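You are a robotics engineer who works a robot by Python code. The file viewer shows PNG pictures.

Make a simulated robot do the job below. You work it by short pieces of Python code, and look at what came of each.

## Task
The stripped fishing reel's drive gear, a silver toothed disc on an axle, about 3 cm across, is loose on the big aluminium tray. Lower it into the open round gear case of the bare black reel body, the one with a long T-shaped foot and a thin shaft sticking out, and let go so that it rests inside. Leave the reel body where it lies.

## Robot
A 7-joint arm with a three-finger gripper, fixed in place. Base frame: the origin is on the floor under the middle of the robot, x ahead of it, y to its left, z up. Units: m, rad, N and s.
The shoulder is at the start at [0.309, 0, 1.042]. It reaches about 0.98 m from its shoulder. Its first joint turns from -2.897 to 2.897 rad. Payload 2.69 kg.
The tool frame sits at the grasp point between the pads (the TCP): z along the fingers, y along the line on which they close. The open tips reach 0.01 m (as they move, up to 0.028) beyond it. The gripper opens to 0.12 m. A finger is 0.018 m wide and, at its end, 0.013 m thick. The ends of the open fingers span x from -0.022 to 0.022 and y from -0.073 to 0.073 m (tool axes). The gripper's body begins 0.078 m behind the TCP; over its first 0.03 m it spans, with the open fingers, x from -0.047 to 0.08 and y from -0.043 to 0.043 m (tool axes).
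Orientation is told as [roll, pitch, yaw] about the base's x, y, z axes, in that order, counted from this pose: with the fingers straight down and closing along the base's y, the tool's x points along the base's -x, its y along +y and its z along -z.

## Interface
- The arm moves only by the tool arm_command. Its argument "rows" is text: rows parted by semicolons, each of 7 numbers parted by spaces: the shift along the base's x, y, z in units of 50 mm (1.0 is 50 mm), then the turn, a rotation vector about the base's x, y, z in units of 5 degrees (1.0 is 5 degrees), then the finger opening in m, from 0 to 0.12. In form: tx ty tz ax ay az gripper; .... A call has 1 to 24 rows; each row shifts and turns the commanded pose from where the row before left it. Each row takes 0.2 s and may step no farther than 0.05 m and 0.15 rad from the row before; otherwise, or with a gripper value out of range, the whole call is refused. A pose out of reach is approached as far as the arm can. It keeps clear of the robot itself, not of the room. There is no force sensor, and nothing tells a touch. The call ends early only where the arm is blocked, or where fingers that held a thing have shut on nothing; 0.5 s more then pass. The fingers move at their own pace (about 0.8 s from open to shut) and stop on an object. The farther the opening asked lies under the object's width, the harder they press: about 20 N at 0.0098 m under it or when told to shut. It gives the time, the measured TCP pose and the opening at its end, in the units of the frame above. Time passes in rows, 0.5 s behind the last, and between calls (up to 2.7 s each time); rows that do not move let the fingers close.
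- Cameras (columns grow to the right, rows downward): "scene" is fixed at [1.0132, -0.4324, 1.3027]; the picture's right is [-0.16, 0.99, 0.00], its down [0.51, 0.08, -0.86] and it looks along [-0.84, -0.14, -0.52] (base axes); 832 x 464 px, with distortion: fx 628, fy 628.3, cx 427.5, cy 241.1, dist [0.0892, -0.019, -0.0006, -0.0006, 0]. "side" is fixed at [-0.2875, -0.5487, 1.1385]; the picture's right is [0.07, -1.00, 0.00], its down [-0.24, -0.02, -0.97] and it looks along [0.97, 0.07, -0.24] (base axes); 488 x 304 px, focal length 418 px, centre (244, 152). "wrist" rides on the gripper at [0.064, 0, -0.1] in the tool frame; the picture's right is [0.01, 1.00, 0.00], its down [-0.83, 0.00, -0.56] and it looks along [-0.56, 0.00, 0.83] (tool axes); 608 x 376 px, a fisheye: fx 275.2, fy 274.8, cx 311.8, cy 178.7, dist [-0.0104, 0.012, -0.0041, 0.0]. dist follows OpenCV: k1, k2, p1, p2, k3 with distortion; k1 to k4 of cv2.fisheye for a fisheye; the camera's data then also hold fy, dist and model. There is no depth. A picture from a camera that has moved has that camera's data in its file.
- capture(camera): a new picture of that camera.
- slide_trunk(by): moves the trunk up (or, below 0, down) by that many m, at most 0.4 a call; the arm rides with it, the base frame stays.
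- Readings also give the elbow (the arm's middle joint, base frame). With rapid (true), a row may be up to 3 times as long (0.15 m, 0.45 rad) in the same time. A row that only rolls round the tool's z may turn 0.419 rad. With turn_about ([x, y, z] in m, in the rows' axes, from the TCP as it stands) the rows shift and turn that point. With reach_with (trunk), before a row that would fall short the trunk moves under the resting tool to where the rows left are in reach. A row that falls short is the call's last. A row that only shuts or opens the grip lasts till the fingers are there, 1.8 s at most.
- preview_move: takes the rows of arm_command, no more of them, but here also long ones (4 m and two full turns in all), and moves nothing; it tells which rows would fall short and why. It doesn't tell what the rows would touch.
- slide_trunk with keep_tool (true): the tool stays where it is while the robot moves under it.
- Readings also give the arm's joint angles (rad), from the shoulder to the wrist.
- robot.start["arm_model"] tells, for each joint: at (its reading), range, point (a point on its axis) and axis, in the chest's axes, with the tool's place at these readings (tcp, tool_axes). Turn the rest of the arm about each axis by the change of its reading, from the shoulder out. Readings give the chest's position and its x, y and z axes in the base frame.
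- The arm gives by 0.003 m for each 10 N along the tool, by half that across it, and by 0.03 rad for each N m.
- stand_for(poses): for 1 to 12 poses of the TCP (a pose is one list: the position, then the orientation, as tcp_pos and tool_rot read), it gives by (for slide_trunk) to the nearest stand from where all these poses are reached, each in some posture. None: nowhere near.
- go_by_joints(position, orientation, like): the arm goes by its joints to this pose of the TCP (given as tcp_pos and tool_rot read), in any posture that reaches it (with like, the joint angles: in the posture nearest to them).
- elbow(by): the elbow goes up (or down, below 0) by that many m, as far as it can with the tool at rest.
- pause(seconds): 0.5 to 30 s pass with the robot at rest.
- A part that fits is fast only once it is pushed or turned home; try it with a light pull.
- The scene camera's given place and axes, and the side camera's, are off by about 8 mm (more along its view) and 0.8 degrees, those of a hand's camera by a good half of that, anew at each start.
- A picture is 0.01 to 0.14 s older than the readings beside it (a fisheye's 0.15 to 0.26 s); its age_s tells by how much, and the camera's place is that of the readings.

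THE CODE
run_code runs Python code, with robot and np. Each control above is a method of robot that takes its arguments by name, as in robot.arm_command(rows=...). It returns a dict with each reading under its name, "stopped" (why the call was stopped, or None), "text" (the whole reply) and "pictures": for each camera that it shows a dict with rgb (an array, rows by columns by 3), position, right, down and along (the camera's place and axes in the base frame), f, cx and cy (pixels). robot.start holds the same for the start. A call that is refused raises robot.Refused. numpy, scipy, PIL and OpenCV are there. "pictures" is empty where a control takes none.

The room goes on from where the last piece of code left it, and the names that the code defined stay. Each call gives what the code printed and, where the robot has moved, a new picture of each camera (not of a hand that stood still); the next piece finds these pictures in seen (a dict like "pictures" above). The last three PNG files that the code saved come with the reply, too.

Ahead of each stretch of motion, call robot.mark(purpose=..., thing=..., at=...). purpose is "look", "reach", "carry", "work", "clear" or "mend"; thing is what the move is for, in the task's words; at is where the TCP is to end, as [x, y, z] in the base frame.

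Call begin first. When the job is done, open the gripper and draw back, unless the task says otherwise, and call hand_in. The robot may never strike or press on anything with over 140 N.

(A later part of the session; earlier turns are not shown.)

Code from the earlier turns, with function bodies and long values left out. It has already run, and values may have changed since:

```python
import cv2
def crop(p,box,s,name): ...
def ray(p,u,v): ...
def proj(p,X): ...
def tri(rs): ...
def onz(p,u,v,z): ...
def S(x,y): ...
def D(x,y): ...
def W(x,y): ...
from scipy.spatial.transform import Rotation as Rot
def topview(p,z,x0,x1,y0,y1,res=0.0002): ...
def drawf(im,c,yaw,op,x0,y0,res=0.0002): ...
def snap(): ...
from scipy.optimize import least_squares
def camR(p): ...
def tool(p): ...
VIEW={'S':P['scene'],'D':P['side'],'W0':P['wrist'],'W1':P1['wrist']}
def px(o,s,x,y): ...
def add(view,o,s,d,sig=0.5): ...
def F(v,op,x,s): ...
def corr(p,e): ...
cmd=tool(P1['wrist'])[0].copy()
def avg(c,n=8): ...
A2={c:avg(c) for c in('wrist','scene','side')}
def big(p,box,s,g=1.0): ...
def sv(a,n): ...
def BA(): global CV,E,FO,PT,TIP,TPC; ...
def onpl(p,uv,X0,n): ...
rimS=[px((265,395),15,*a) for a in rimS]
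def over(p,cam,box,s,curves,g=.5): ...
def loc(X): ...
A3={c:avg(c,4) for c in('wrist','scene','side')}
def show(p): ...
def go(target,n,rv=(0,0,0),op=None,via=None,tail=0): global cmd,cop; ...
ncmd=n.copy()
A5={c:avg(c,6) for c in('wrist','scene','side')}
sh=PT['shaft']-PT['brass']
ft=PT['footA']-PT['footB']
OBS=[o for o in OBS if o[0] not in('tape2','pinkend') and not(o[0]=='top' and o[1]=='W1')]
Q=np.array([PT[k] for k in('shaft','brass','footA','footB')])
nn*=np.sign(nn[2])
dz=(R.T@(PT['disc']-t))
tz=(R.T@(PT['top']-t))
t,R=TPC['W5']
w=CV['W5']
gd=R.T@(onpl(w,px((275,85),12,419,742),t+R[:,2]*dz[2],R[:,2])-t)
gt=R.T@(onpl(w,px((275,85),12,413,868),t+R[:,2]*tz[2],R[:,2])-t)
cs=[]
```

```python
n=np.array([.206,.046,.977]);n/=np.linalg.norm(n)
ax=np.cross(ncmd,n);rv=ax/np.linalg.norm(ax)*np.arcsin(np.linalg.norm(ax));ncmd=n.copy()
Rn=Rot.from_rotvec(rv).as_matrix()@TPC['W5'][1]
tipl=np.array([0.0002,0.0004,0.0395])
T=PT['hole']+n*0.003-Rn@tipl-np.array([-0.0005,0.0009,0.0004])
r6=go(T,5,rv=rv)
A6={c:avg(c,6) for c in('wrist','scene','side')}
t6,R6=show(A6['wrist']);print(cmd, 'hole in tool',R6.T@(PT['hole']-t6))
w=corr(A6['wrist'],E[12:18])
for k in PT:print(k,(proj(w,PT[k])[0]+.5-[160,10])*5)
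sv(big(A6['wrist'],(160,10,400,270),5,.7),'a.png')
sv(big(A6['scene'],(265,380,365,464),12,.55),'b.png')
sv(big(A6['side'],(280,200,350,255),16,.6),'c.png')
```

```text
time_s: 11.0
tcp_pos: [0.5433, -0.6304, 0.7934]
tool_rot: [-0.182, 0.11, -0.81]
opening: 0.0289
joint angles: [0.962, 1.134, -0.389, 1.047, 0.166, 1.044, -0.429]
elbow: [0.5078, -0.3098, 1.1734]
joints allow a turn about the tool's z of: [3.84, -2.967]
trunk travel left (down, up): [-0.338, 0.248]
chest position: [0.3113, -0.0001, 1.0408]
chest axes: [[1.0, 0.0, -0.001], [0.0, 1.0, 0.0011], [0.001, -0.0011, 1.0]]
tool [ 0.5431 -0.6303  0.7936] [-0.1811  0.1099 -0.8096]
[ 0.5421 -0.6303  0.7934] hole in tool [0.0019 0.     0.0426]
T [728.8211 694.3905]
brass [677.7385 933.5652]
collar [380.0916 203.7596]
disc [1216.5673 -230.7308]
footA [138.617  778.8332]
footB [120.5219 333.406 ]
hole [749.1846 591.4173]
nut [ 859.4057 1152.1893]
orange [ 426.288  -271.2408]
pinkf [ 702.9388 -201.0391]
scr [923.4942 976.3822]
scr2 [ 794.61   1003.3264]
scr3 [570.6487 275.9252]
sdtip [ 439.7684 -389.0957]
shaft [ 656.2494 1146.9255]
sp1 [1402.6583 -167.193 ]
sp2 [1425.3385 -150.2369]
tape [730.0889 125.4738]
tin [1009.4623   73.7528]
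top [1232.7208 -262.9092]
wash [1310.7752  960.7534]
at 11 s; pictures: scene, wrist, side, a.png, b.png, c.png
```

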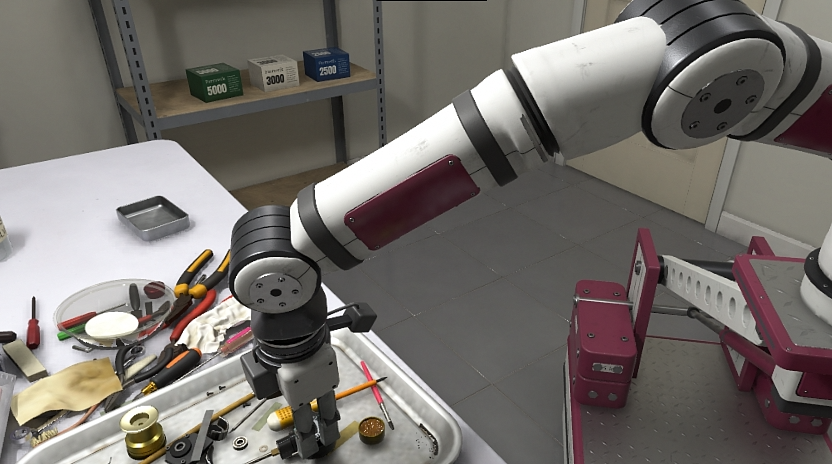

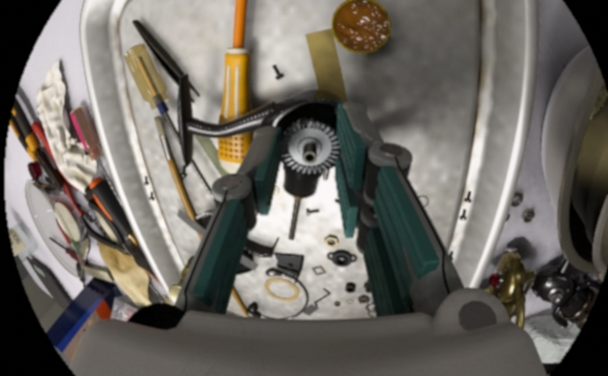

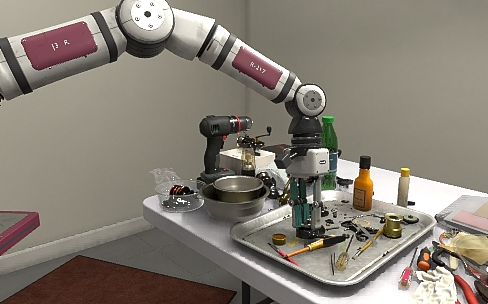

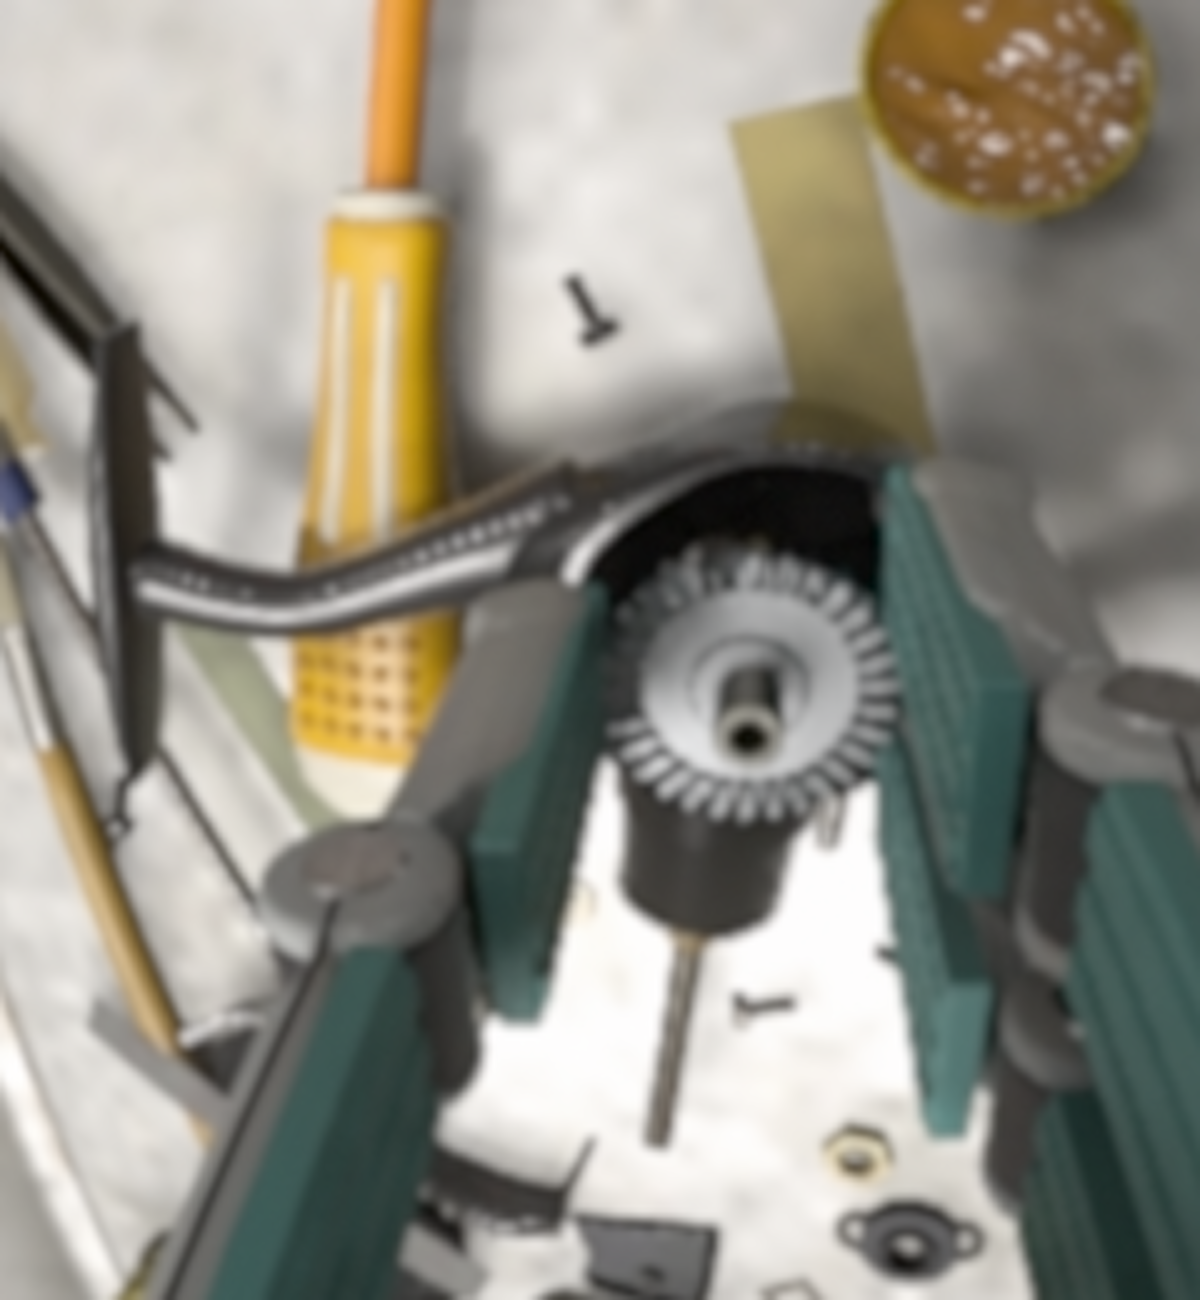

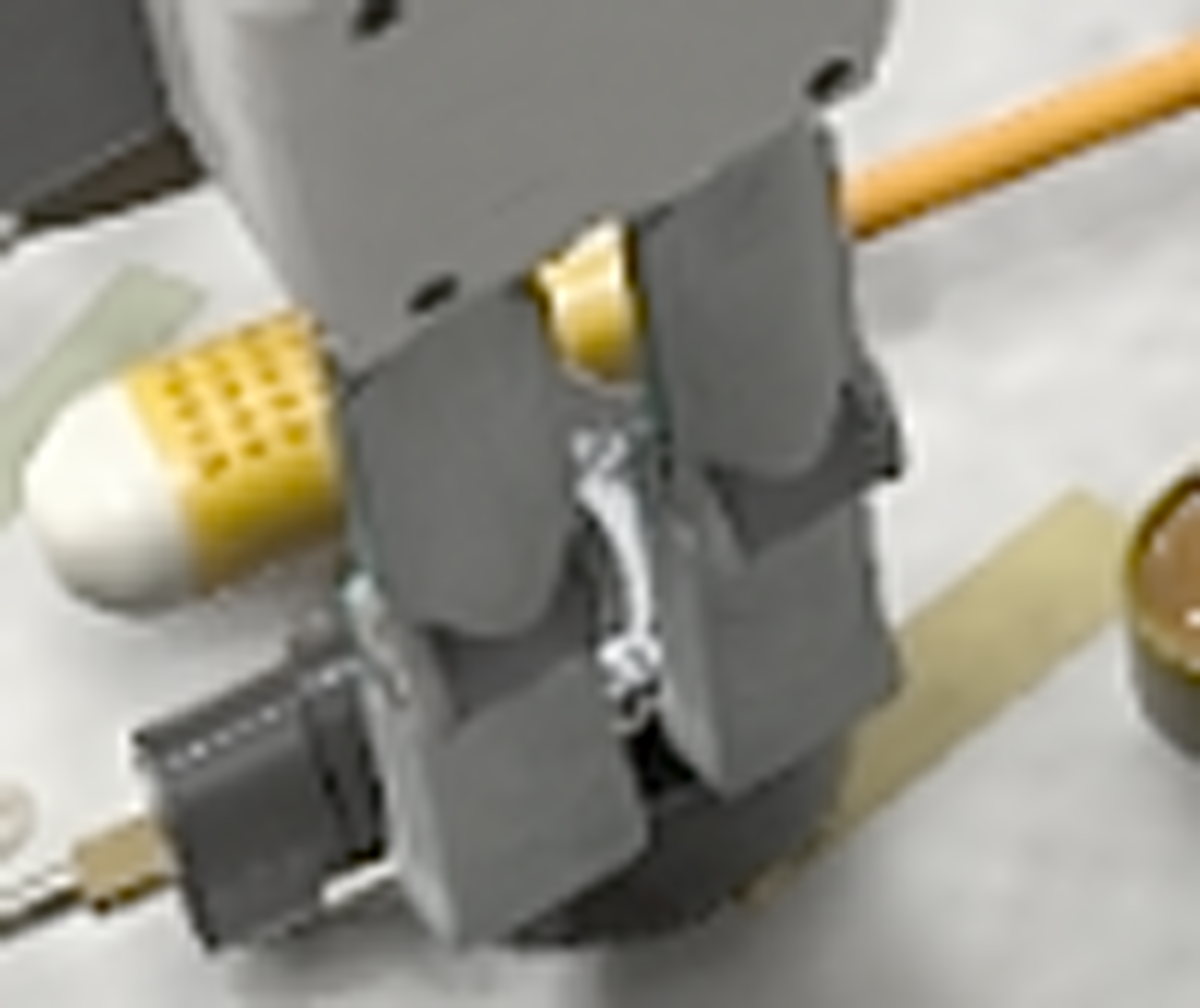

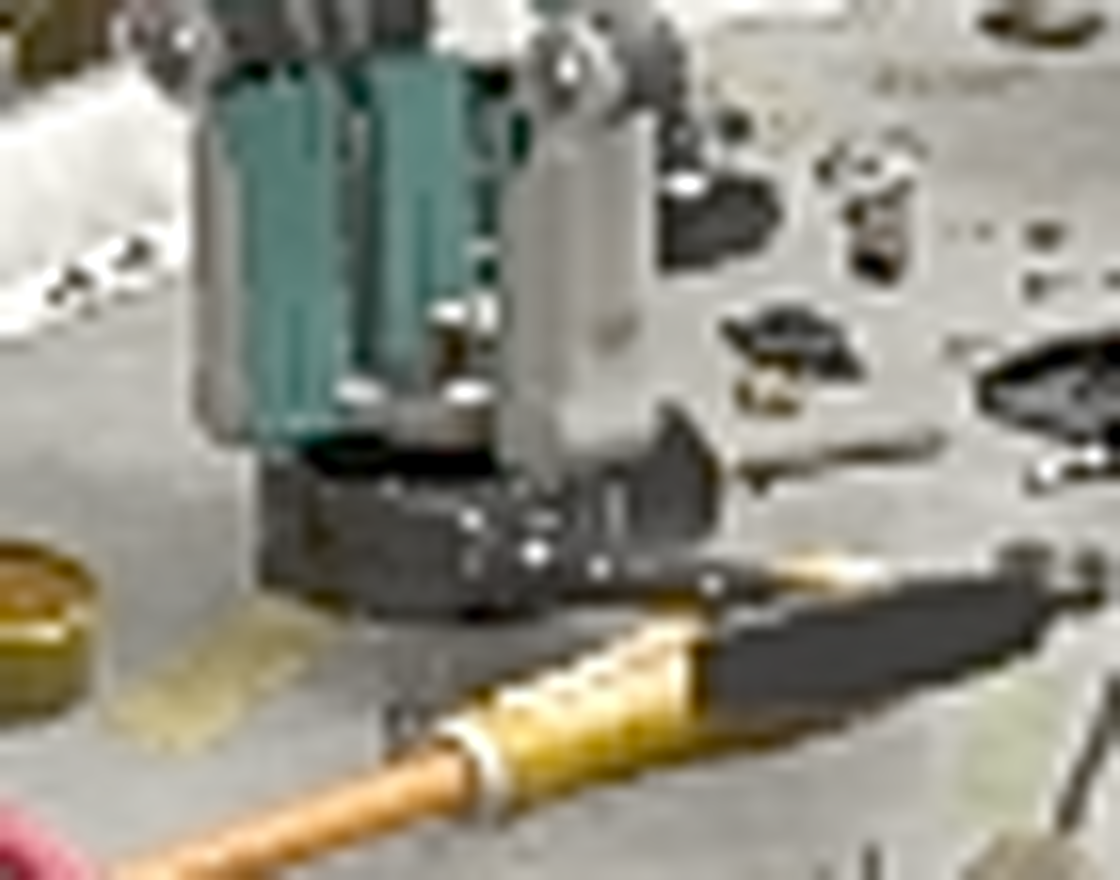

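```python
VIEW['W6']=A6['wrist']
add('W6',(160,10),5,{'collar':(386,203,1.2),'footA':(138,776,.8),'footB':(120,331,.8),'nut':(858,1155),'scr2':(795,1002),'scr3':(572,276),'shaft':(656,1147),'tape':(730,125),'tin':(1010,75,1.2)})
add('D',(280,200),16,{F('W6',.0289,.022,1):(272,444)},.7)
add('W6',(240,90),8,{F('W6',.0289,.022,1):(788,108),F('W6',.0289,-.022,1):(760,705),F('W6',.0289,.009,-1):(325,303)},.8)
BA()
t,R=TPC['W3'];dz=(R.T@(PT['disc']-t));tz=(R.T@(PT['top']-t));print('before grip',dz,tz)
t,R=TPC['W6'];w=CV['W6']
gd=R.T@(onpl(w,px((275,85),12,419,742),t+R[:,2]*dz[2],R[:,2])-t)
gt=R.T@(onpl(w,px((275,85),12,413,868),t+R[:,2]*tz[2],R[:,2])-t)
print('in hand',gd,gt,'hole in tool',R.T@(PT['hole']-t),'tool axis',-R[:,2])
th=np.linspace(0,2*np.pi,50)
def circ(c,r,R):return c+r*(np.cos(th)[:,None]*R[:,0]+np.sin(th)[:,None]*R[:,1])
rim=np.array([onpl(CV['S'],uv,PT['hole']+.0093*n,n) for uv in rimS])
cs=[(circ(PT['hole'],.0067,R),(255,0,0)),(rim,(0,255,0)),(circ(t+R@gd,.0107,R),(0,160,255)),(circ(t+R@gt,.003,R),(0,160,255))]
sv(over(A6['wrist'],w,(265,85,355,185),12,cs,.45),'a.png')
t3_,R3_=TPC['W3']
cs=[(circ(PT['disc'],.0107,R3_),(0,160,255)),(circ(PT['top'],.003,R3_),(0,160,255))]
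sv(over(A3['wrist'],CV['W3'],(265,85,355,185),12,cs,1.3),'b.png')
```

```text
E [[ 0.004  -0.0012  0.006   0.0112  0.0016 -0.0026]
 [ 0.0036  0.0019  0.0081 -0.0073  0.0035  0.0031]
 [ 0.001  -0.0001  0.0012 -0.0071  0.0011  0.0006]] FO [ 0.0001 -0.0001  0.    ] tip {0.0289: np.float64(0.027506156810217352), 0.0372: np.float64(0.027534835308979995), 0.044: np.float64(0.0270049635361725), 0.05: np.float64(0.027398878308966507), 0.12: np.float64(0.009807134319693525)}
[[-0.0001  0.      0.0001 -0.0003  0.0004 -0.    ]
 [ 0.0003 -0.0004  0.0003  0.0014  0.0009  0.0002]
 [-0.0001  0.0001  0.0001  0.0001 -0.0001 -0.0001]
 [ 0.0002 -0.0001  0.      0.0001 -0.0001  0.0007]
 [-0.0004  0.0002 -0.0011 -0.0006 -0.0014  0.0001]
 [-0.0001  0.      0.0001  0.0001  0.0001 -0.0006]]
W0 [ 0.2207 -0.3744  1.0731] [ 0.0004 -0.0004  0.0007]
W1 [ 0.5109 -0.5343  0.8694] [ 0.0022  0.0017 -0.8059]
W2 [ 0.5006 -0.533   0.8027] [-0.0012 -0.0046 -0.8052]
W3 [ 0.5009 -0.5332  0.7797] [-0.0016  0.001  -0.8045]
W5 [ 0.5492 -0.6273  0.8349] [-0.1611  0.123  -0.8177]
W6 [ 0.5431 -0.6303  0.7935] [-0.1813  0.1101 -0.8091]
T [ 0.5397 -0.6397  0.7563] [0.0006 0.0008 0.0009]
brass [ 0.5594 -0.6711  0.7497] [0.0014 0.0012 0.0016]
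collar [ 0.4717 -0.6288  0.7512] [0.0008 0.0008 0.0015]
disc [ 0.5013 -0.5332  0.7566] [0.0006 0.0006 0.001 ]
footA [ 0.4946 -0.7016  0.7649] [0.0008 0.0012 0.0014]
footB [ 0.462  -0.654   0.7694] [0.001  0.001  0.0016]
hole [ 0.533  -0.6307  0.7525] [0.0006 0.0006 0.0009]
nut [ 0.6044 -0.6819  0.7427] [0.0009 0.001  0.0013]
orange [ 0.4361 -0.5846  0.7513] [0.0009 0.0009 0.0015]
pinkf [ 0.4646 -0.5714  0.745 ] [0.0007 0.0008 0.0014]
scr [ 0.5867 -0.6537  0.7435] [0.002  0.0025 0.0026]
scr2 [ 0.5791 -0.6705  0.743 ] [0.0008 0.001  0.0013]
scr3 [ 0.4925 -0.6222  0.7425] [0.0007 0.0007 0.0015]
sdtip [ 0.4254 -0.5727  0.7502] [0.0013 0.0012 0.0024]
shaft [ 0.5835 -0.7029  0.7465] [0.0008 0.0011 0.0014]
sp1 [ 0.5171 -0.5163  0.74  ] [0.0006 0.0006 0.0011]
sp2 [ 0.5201 -0.5154  0.7396] [0.0006 0.0006 0.0011]
tape [ 0.4933 -0.597   0.7414] [0.0007 0.0006 0.0015]
tin [ 0.5112 -0.5714  0.7533] [0.0006 0.0006 0.001 ]
top [ 0.5013 -0.5331  0.7672] [0.0006 0.0006 0.0009]
wash [ 0.6196 -0.6129  0.7404] [0.0013 0.001  0.0014]
  res ('F', 'W0', 0.12, -0.009, -1) W0 [1.1115 0.2089]
  res ('F', 'W1', 0.05, 0.022, 1) W1 [-0.0339 -1.0182]
  res ('F', 'W1', 0.05, -0.022, 1) W1 [-0.959   1.0402]
  res ('F', 'W1', 0.05, -0.009, -1) W1 [0.8713 1.0255]
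  res ('F', 'W2', 0.044, -0.022, 1) W2 [-0.6768  1.0796]
  res brass D [-1.0415  0.2983]
  res ('F', 'W3', 0.0372, 0.004, 1) W3 [-1.1353  0.5598]
  res ('F', 'W3', 0.0372, -0.004, 1) W3 [-1.1172 -0.1441]
  res ('F', 'W3', 0.0372, -0.022, 1) W3 [-1.4379  0.7298]
  res ('F', 'W3', 0.0372, -0.009, -1) W3 [1.6183 1.1043]
  res ('F', 'W6', 0.0289, 0.022, 1) D [-1.1041 -0.3403]
rms 0.5781824729698967
before grip [-0.0003  0.0003  0.0231] [-0.0002  0.0004  0.0125]
in hand [0.0003 0.0002 0.0231] [0.0002 0.0001 0.0125] hole in tool [0.0021 0.0001 0.0422] tool axis [0.2051 0.0462 0.9776]
at 11 s; pictures: a.png, b.png
```

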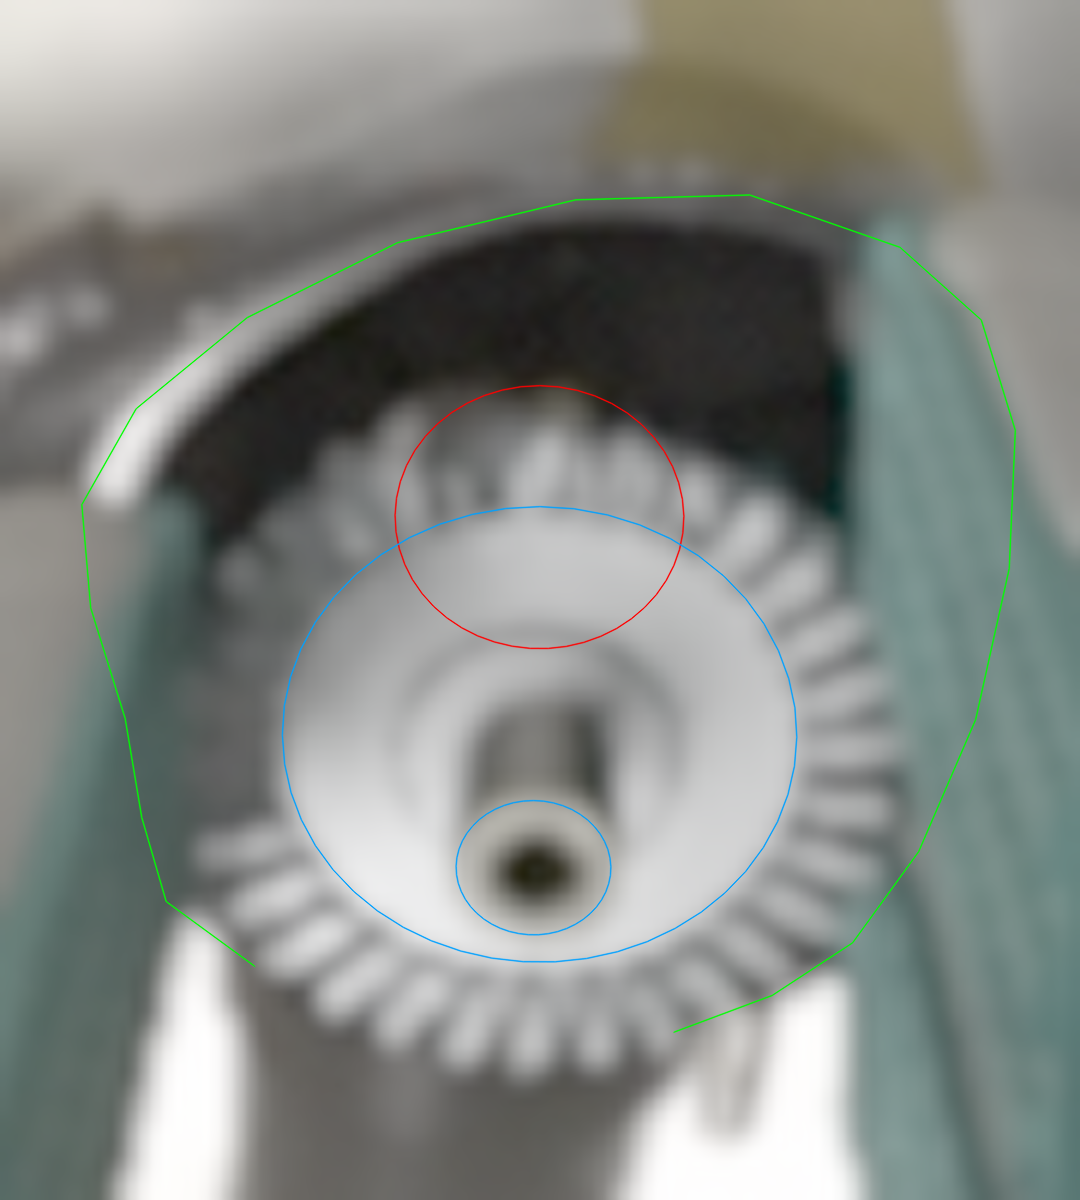

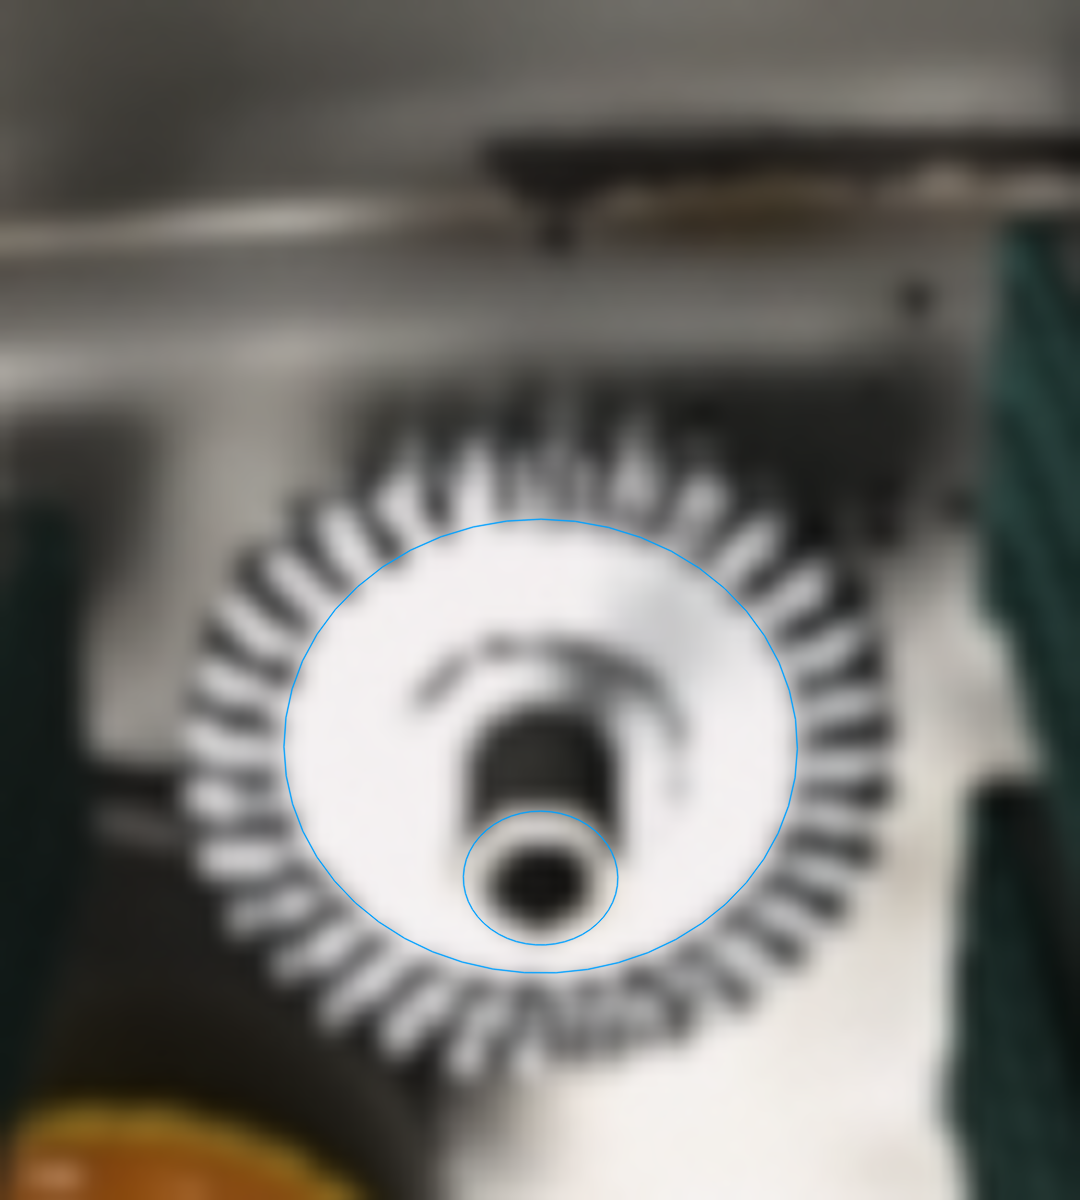

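```python
tipl=np.array([0.0003,0.0004,0.0393])
t,R=TPC['W6']
def gray(p):return cv2.cvtColor(p['rgb'],cv2.COLOR_RGB2GRAY)
ref=CV['W6']
fl=[px((160,10),5,*a) for a in[(590,315),(735,130),(765,1005),(858,1155),(908,1240),(660,1135),(190,425),(710,1225)]]
FX=[onz(ref,*u,0.7425) for u in fl]
for a,z_ in[((390,200),.755),((125,335),.772),((150,590),.768),((570,475),.762),((690,935),.752)]:
    u=px((160,10),5,*a);fl.append(u);FX.append(onz(ref,*u,z_))
fl=np.array(fl,np.float32);FX=np.array(FX)
def track(p):
    w=corr(p,E[12:18]);g=proj(w,FX).astype(np.float32)
    u,st,_=cv2.calcOpticalFlowPyrLK(gray(A6['wrist']),gray(p),fl.copy(),g.copy(),winSize=(17,17),maxLevel=1,flags=cv2.OPTFLOW_USE_INITIAL_FLOW)
    f=lambda e:np.r_[((proj(corr(corr(p,e),E[12:18]),FX)-u)/.15).ravel(),e/np.array([.0007]*3+[.002]*3)]
    s=least_squares(f,np.zeros(6),x_scale=.001,loss='soft_l1')
    t,R=tool(corr(p,s.x));print('corr',s.x,'\nres px',np.round(np.linalg.norm(f(s.x)[:-6].reshape(-1,2),axis=1)*.15,2))
    print('tool',t,'cmd',cmd,'hole - axle end (tool axes, mm)',1000*(R.T@(PT['hole']-t)-tipl));return t,R
track(A6['wrist'])
r7=go(cmd+R@np.array([0.0015,-0.0003,0.0016]),2)
A7={c:avg(c,4) for c in('wrist','scene','side')}
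t7,R7=track(A7['wrist'])
sv(big(A7['wrist'],(265,85,355,185),10,.45),'a.png')
sv(big(A7['side'],(280,200,350,255),16,.6),'c.png')
```

```text
corr [-0.0001  0.      0.0001  0.0001  0.0001 -0.0006] 
res px [0. 0. 0. 0. 0. 0. 0. 0. 0. 0. 0. 0. 0.]
tool [ 0.5431 -0.6303  0.7935] cmd [ 0.5421 -0.6303  0.7934] hole - axle end (tool axes, mm) [ 1.8014 -0.3023  2.9498]
time_s: 11.7
tcp_pos: [0.5405, -0.628, 0.7932]
tool_rot: [-0.182, 0.11, -0.81]
opening: 0.0289
joint angles: [0.963, 1.129, -0.389, 1.059, 0.166, 1.035, -0.433]
elbow: [0.5103, -0.3132, 1.1783]
joints allow a turn about the tool's z of: [3.84, -2.967]
trunk travel left (down, up): [-0.338, 0.248]
chest position: [0.3113, -0.0001, 1.0408]
chest axes: [[1.0, 0.0, -0.001], [0.0, 1.0, 0.001], [0.001, -0.001, 1.0]]
corr [ 0.0009  0.0014  0.0019  0.0012 -0.0001  0.0001] 
res px [0.31 0.9  0.02 0.17 0.16 1.91 0.19 0.44 0.25 0.68 0.15 0.67 0.78]
tool [ 0.5419 -0.6304  0.7913] cmd [ 0.5406 -0.6295  0.792 ] hole - axle end (tool axes, mm) [1.1975 0.1918 0.4994]
at 12 s; pictures: scene, wrist, side, a.png, c.png
```

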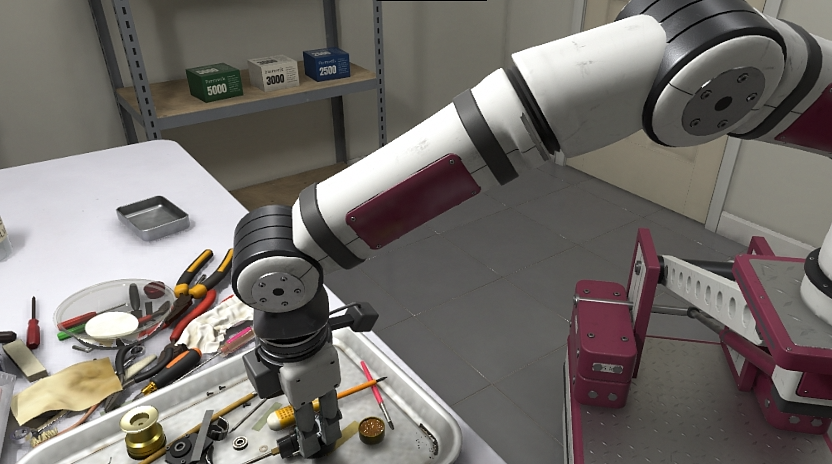

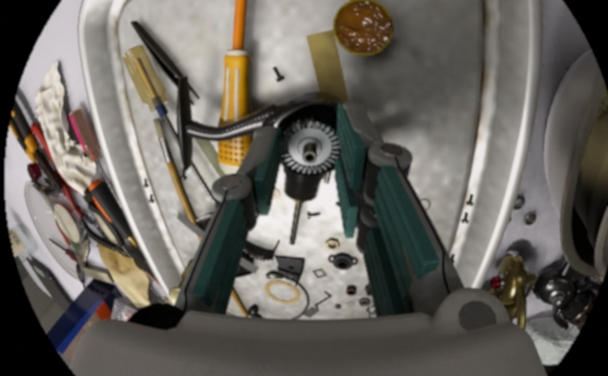

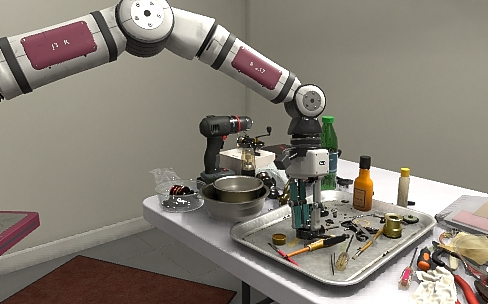

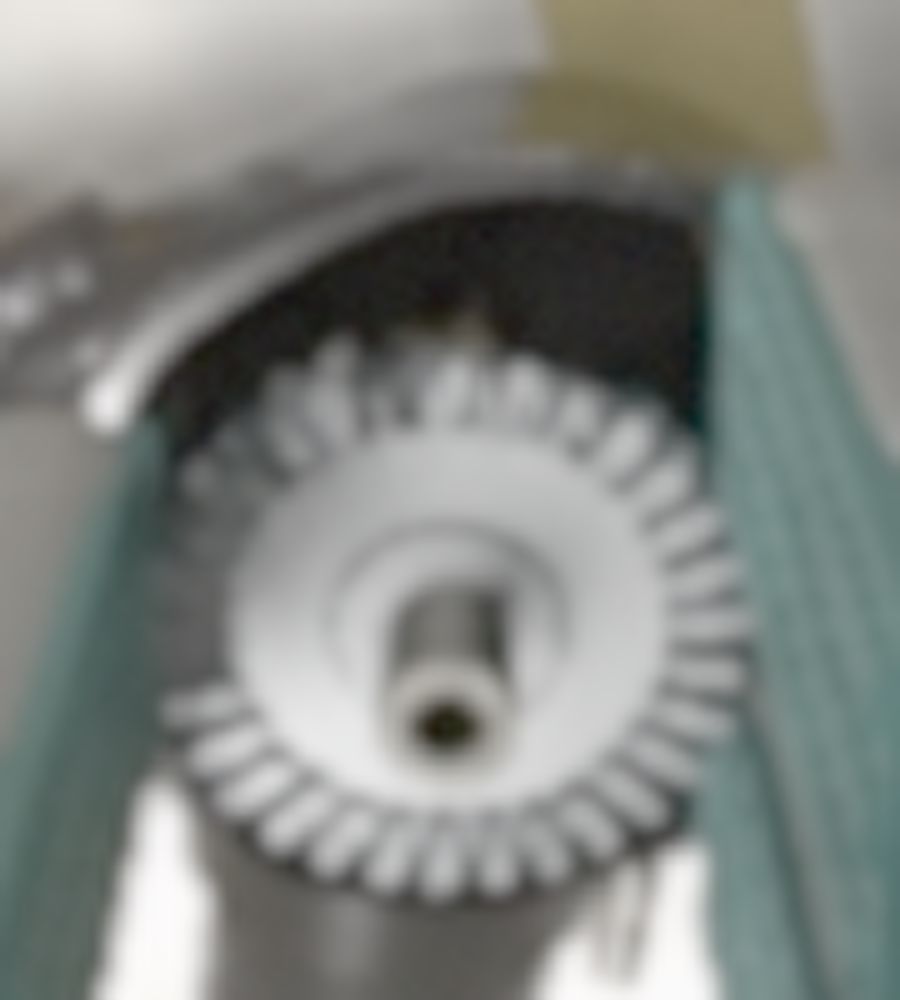

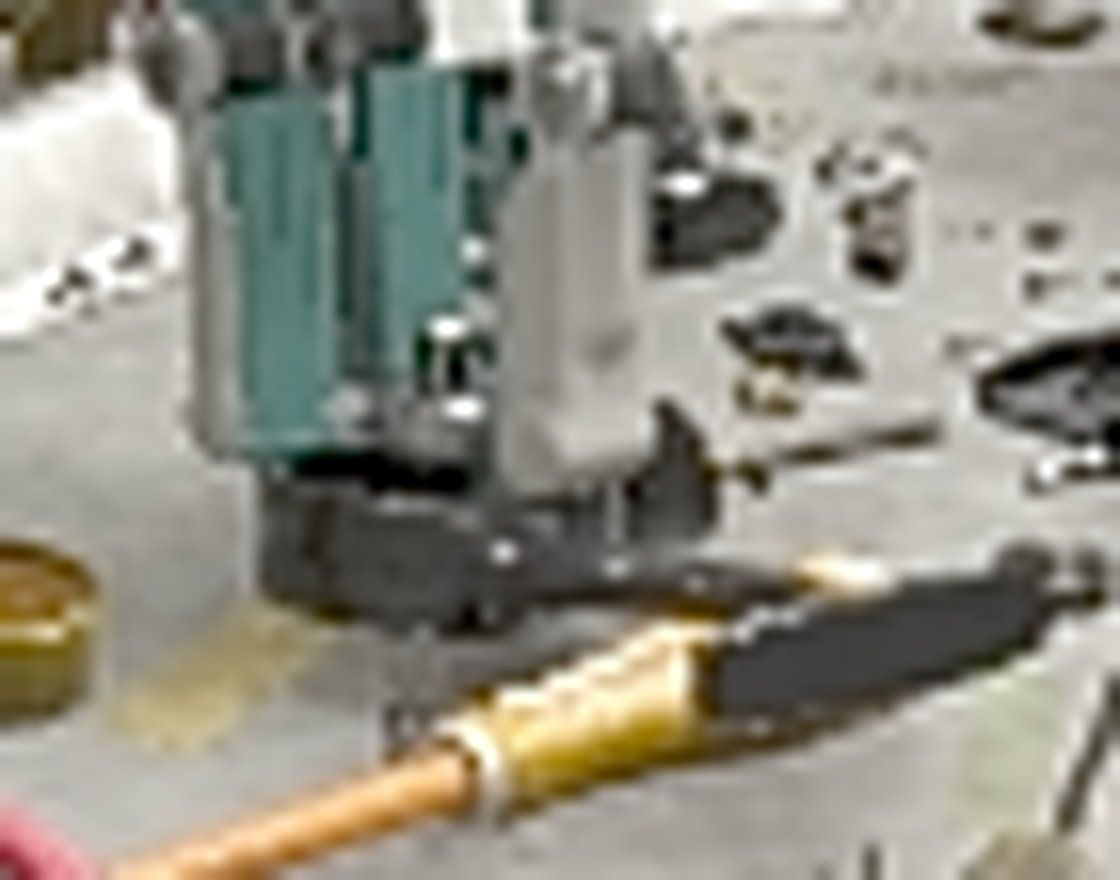

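```python
def diff(a,b,box,s):
    A=a['f32'];B=b['f32']*(A.mean()/b['f32'].mean())
    d=np.clip(128+2*(B-A),0,255);return big({'rgb':d},box,s)
bx=(230,365,400,464)
sv(np.vstack([np.hstack([big(A6['scene'],bx,4,.7),big(A7['scene'],bx,4,.7)]),np.hstack([diff(A2['scene'],A6['scene'],bx,4),diff(A6['scene'],A7['scene'],bx,4)])]),'a.png')
bx=(275,205,360,265)
sv(np.vstack([np.hstack([big(A6['side'],bx,8,.6),big(A7['side'],bx,8,.6)]),np.hstack([diff(A2['side'],A6['side'],bx,8),diff(A6['side'],A7['side'],bx,8)])]),'b.png')
bx=(170,20,370,270)
sv(np.hstack([big(A6['wrist'],bx,4,.6),big(A7['wrist'],bx,4,.6)]),'c.png')
fl_all,FX_all=fl.copy(),FX.copy()
keep=[0,1,2,3,4,6,7]
ex=np.array([(468,196),(463,215),(147,180),(283,288),(137,24),(320,270),(134,50),(516,200)],np.float32)
fl=np.vstack([fl_all[keep],ex]).astype(np.float32);FX=np.vstack([FX_all[keep],[onz(ref,*u,.743) for u in ex]])
t7,R7=track(A7['wrist']);show(A7['wrist'])
```

```text
corr [ 0.0007  0.0002  0.0021 -0.0051  0.0008 -0.0018] 
res px [0.17 1.15 0.02 0.13 0.1  0.43 0.32 0.09 0.04 0.28 0.92 0.18 0.02 0.25
 0.07]
tool [ 0.5415 -0.6303  0.7909] cmd [ 0.5406 -0.6295  0.792 ] hole - axle end (tool axes, mm) [1.1943 0.3075 0.0739]
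tool [ 0.54   -0.6295  0.7926] [-0.1807  0.1108 -0.8113]
at 12 s; pictures: a.png, b.png, c.png
```

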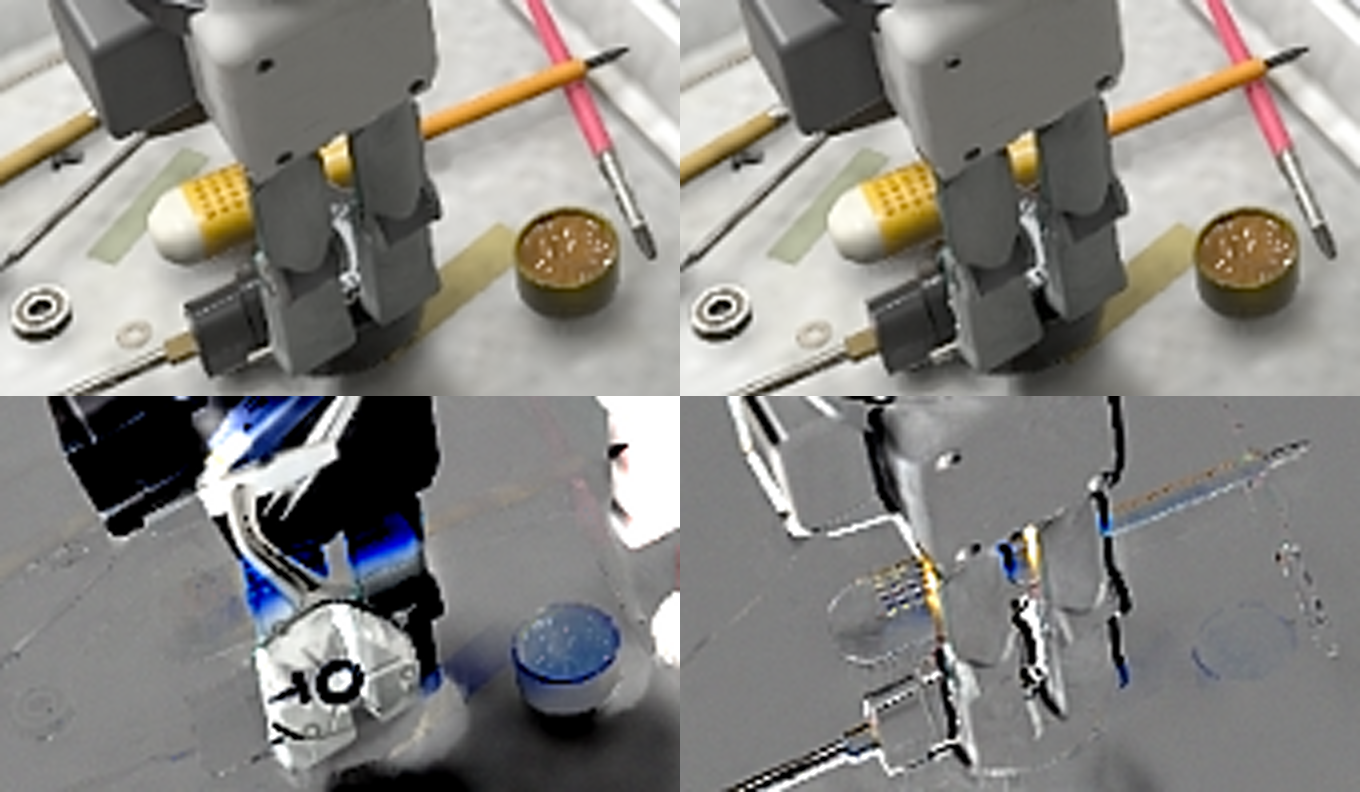

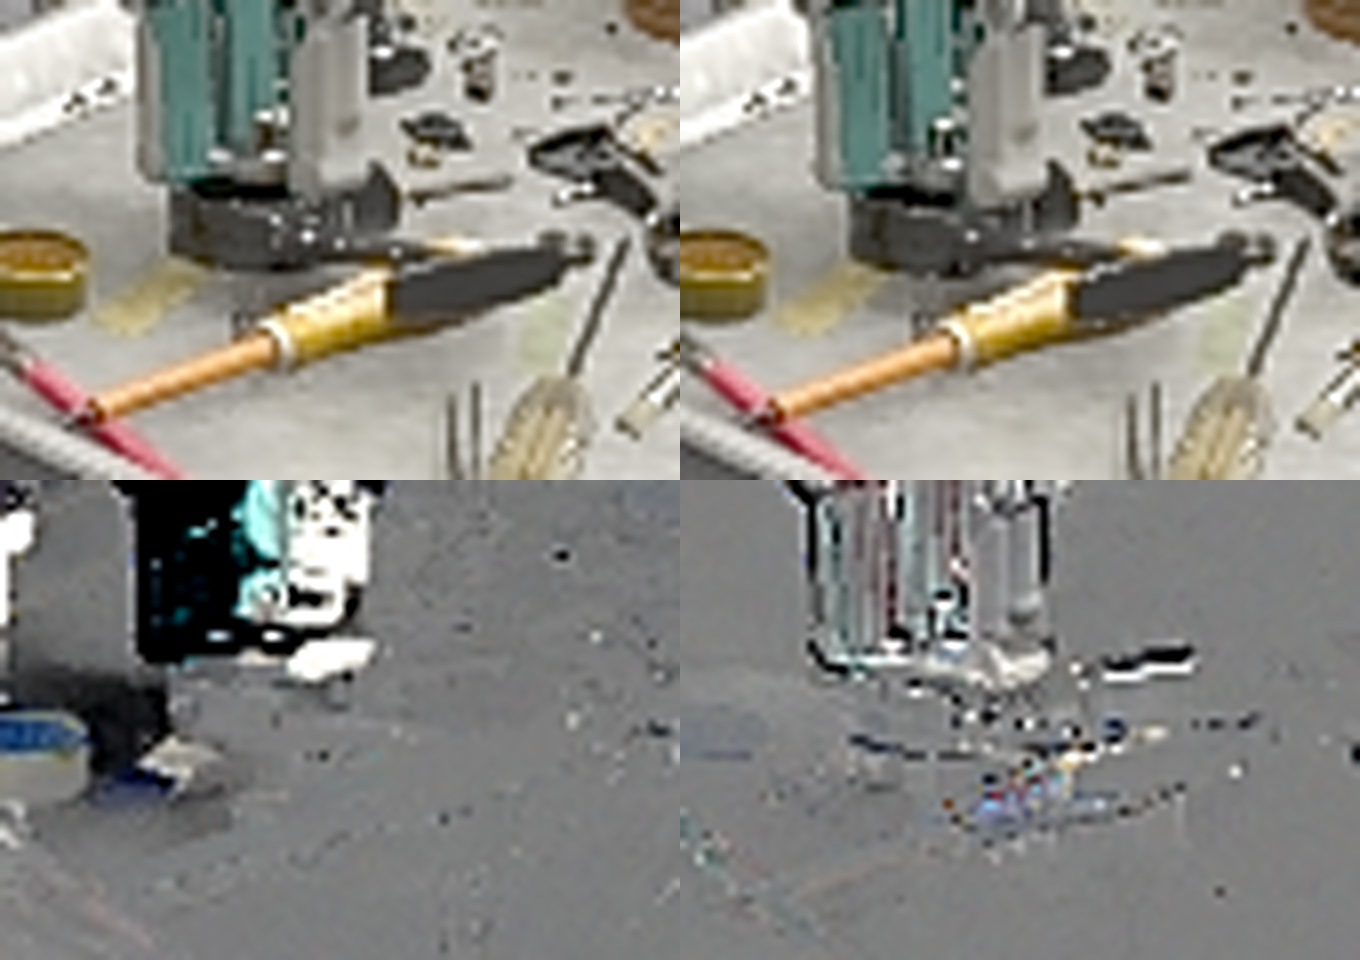

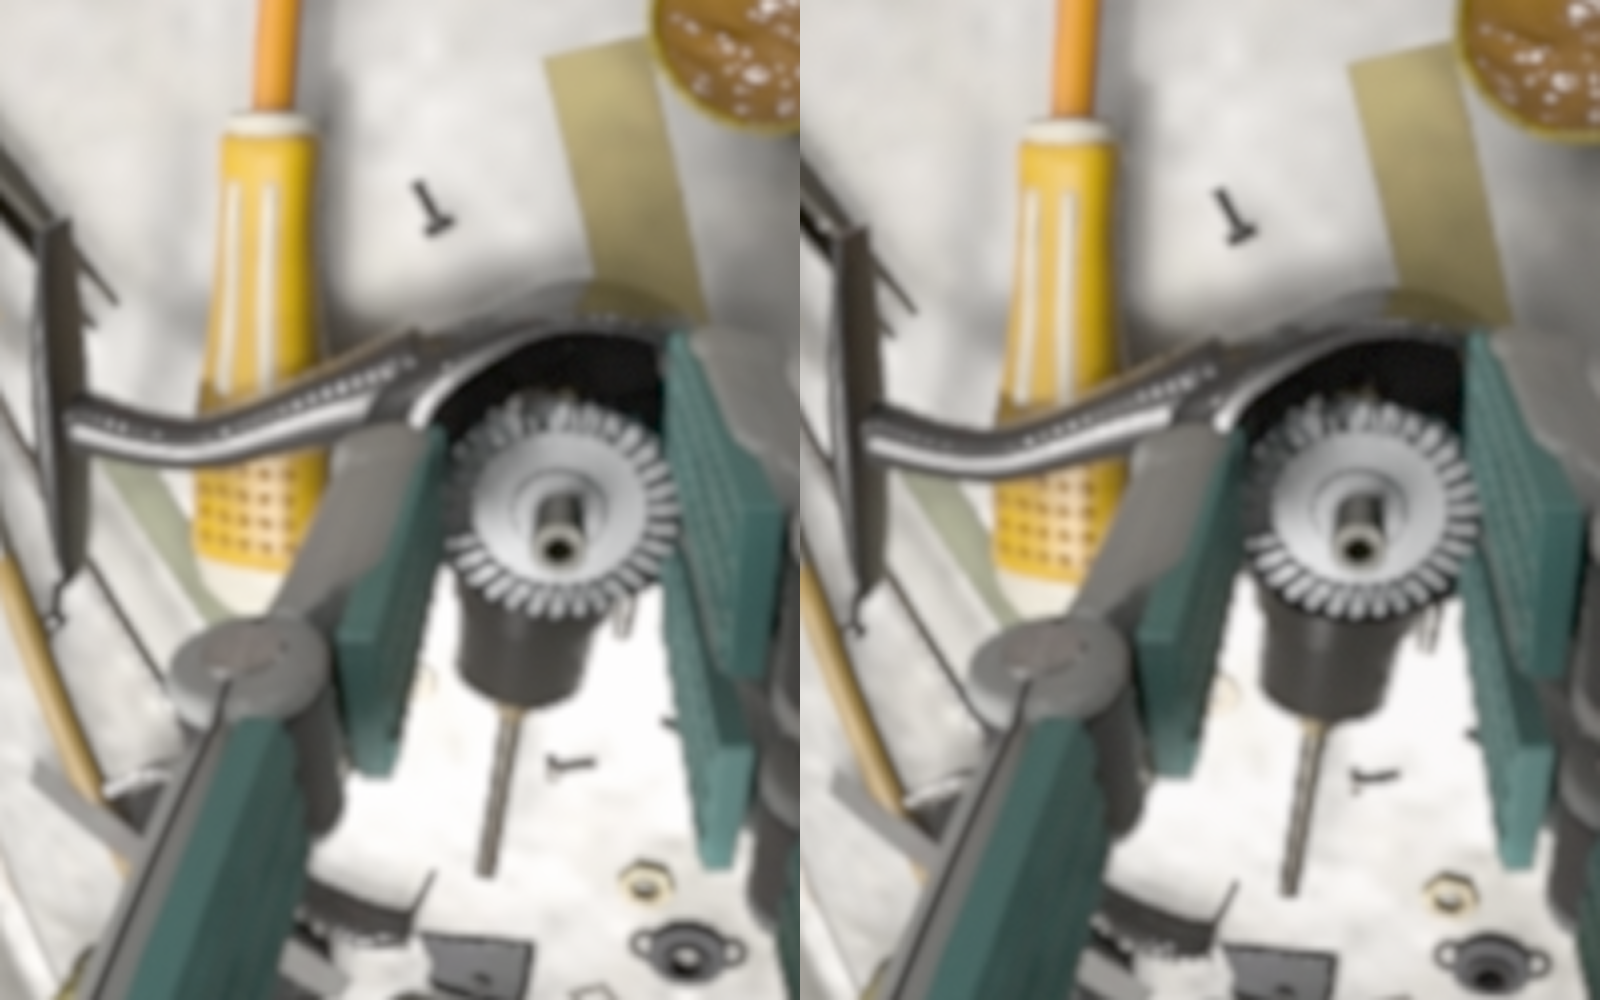

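```python
from scipy.ndimage import map_coordinates,gaussian_filter
def lum(p):return gaussian_filter(p.get('f32',p['rgb']).astype(float).mean(2),0.5)
def match(a,b,u,g,r=7):
    A,B=lum(a),lum(b);yy,xx=np.mgrid[-r:r+1,-r:r+1]
    T=map_coordinates(A,[yy+u[1],xx+u[0]],order=3).ravel()
    M=np.stack([T,np.ones(T.size),xx.ravel(),yy.ravel()],1);Q,_=np.linalg.qr(M)
    x0,y0=max(int(g[0])-r-8,0),max(int(g[1])-r-8,0);Bs=B[y0:y0+2*r+18,x0:x0+2*r+18]
    def f(v):
        I=map_coordinates(Bs,[yy+v[1]-y0,xx+v[0]-x0],order=3,mode='nearest').ravel();return (I-Q@(Q.T@I))/I.std()
    s=least_squares(f,np.array(g,float),diff_step=1e-4);return s.x,np.sqrt(np.mean(s.fun**2))
for nm,u,r in[('top',(309,157),5),('disc',(309,147),20),('fL',(265,133),6),('fR',(345,108),5),('kn L',(232,185),10),('kn R',(390,156),10)]:
    v,e=match(A6['wrist'],A7['wrist'],u,u,r);v2,e2=match(A6['wrist'],A5['wrist'],u,u,r);print(nm,v-u,round(e,2),' A5',v2-u,round(e2,2))
st=[((278,72),.742),((308,36),.741),((313,211),.742),((331,240),.743),((341,257),.745),((468,196),.745),((463,215),.745),((147,180),.745),((283,288),.742),((138,25),.743),((320,270),.742),((134,50),.747),((197,94),.743),((351,287),.743),((297,258),.745),((361,45),.753),((363,299),.743)]
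SU=np.array([s[0] for s in st],float);SX=np.array([onz(ref,*s[0],s[1]) for s in st])
sg=[(296,381),(301,404),(335,386),(262,388),(288,362)];dg=[(322,162),(300,160),(318,200),(296,196)]
t6,R6=TPC['W6']
SG=np.array([onpl(CV['S'],u,t6+R6[:,1]*(.04 if i!=3 else .01),R6[:,1]) for i,u in enumerate(sg)])
DG=np.array([onpl(CV['D'],u,t6+np.array([-.02 if i<2 else -.01,0,0]),np.array([1.,0,0])) for i,u in enumerate(dg)])
def track(A):
    p=A['wrist'];w=corr(p,E[12:18]);g=proj(w,SX)
    m=[match(A6['wrist'],p,u,gg) for u,gg in zip(SU,g)];U=np.array([a for a,b in m]);sig=np.array([.05+b*.5 for a,b in m])
    def mv(X,e):
        t,R=tool(corr(p,e));return (X-t6)@R6@R.T+t
    ms=[match(A6['scene'],A['scene'],u,gg,4) for u,gg in zip(sg,proj(CV['S'],mv(SG,np.zeros(6))))];US=np.array([a for a,b in ms]);ss=np.array([.05+b*.5 for a,b in ms])
    md=[match(A6['side'],A['side'],u,gg,6) for u,gg in zip(dg,proj(CV['D'],mv(DG,np.zeros(6))))];UD=np.array([a for a,b in md]);sd=np.array([.05+b*.5 for a,b in md])
    f=lambda e:np.r_[((proj(corr(corr(p,e),E[12:18]),SX)-U)/sig[:,None]).ravel(),((proj(CV['S'],mv(SG,e))-US)/ss[:,None]).ravel(),((proj(CV['D'],mv(DG,e))-UD)/sd[:,None]).ravel(),e/np.array([.001]*3+[.002]*3)]
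    s=least_squares(f,np.zeros(6),x_scale=.001,loss='soft_l1')
    t,R=tool(corr(p,s.x));print('corr',s.x,'\nres',np.round(np.linalg.norm(f(s.x)[:-6].reshape(-1,2),axis=1)*np.r_[sig,ss,sd],2))
    print('tool',t,'cmd',cmd,'hole - axle end (tool axes, mm)',1000*(R.T@(PT['hole']-t)-tipl));return t,R,corr(corr(p,s.x),E[12:18])
t7,R7,w7=track(A7)
bd=[((184,78),.771),((190,126),.768),((272,104),.762),((297,196),.752),((291,237),.7465),((325,175),.755),((310,103),.763)]
BU=np.array([s[0] for s in bd],float);BX=np.array([onz(ref,*s[0],s[1]) for s in bd])
def body(A,w):
    g=proj(w,BX)
    for u,gg in zip(BU,g):
        v,e=match(A6['wrist'],A['wrist'],u,gg,5);print(u,v-gg,round(e,2))
body(A7,w7)
```

```text
top [-0.037 -0.003] 0.02  A5 [0.004 0.001] 0.02
disc [0.0033 0.0018] 0.06  A5 [-0.0657 -0.2067] 0.3
fL [1.1402 0.6912] 0.19  A5 [1.2534 1.2555] 0.25
fR [ 0.0381 -0.0061] 0.05  A5 [-0.0099 -0.0467] 0.08
kn L [-0.0959  0.17  ] 0.23  A5 [-0.0974  0.6474] 0.42
kn R [ 0.0142 -0.0703] 0.15  A5 [ 0.0173 -0.0047] 0.2
corr [ 0.0005 -0.0001  0.0018 -0.0062  0.0015 -0.0018] 
res [ 0.1   0.28  0.08  0.25  0.72  0.2   0.19  0.05  0.53  0.14  0.26  0.07
  0.15  0.36  0.23 12.42  0.44  0.64  1.15  1.21  0.98  0.83  0.66  0.83
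  0.89  1.31]
tool [ 0.5413 -0.6302  0.7912] cmd [ 0.5406 -0.6295  0.792 ] hole - axle end (tool axes, mm) [0.9527 0.3816 0.2746]
[184.  78.] [ 0.1474 -0.7463] 0.05
[190. 126.] [-0.0982 -0.1029] 0.06
[272. 104.] [-0.7808 -1.1429] 0.09
[297. 196.] [0.4352 0.2964] 0.11
[291. 237.] [-0.0336  1.7488] 0.1
[325. 175.] [-0.0945 -0.5534] 0.16
[310. 103.] [ 0.4826 -2.1158] 0.11
at 12 s; pictures: none, as the robot has not moved
```

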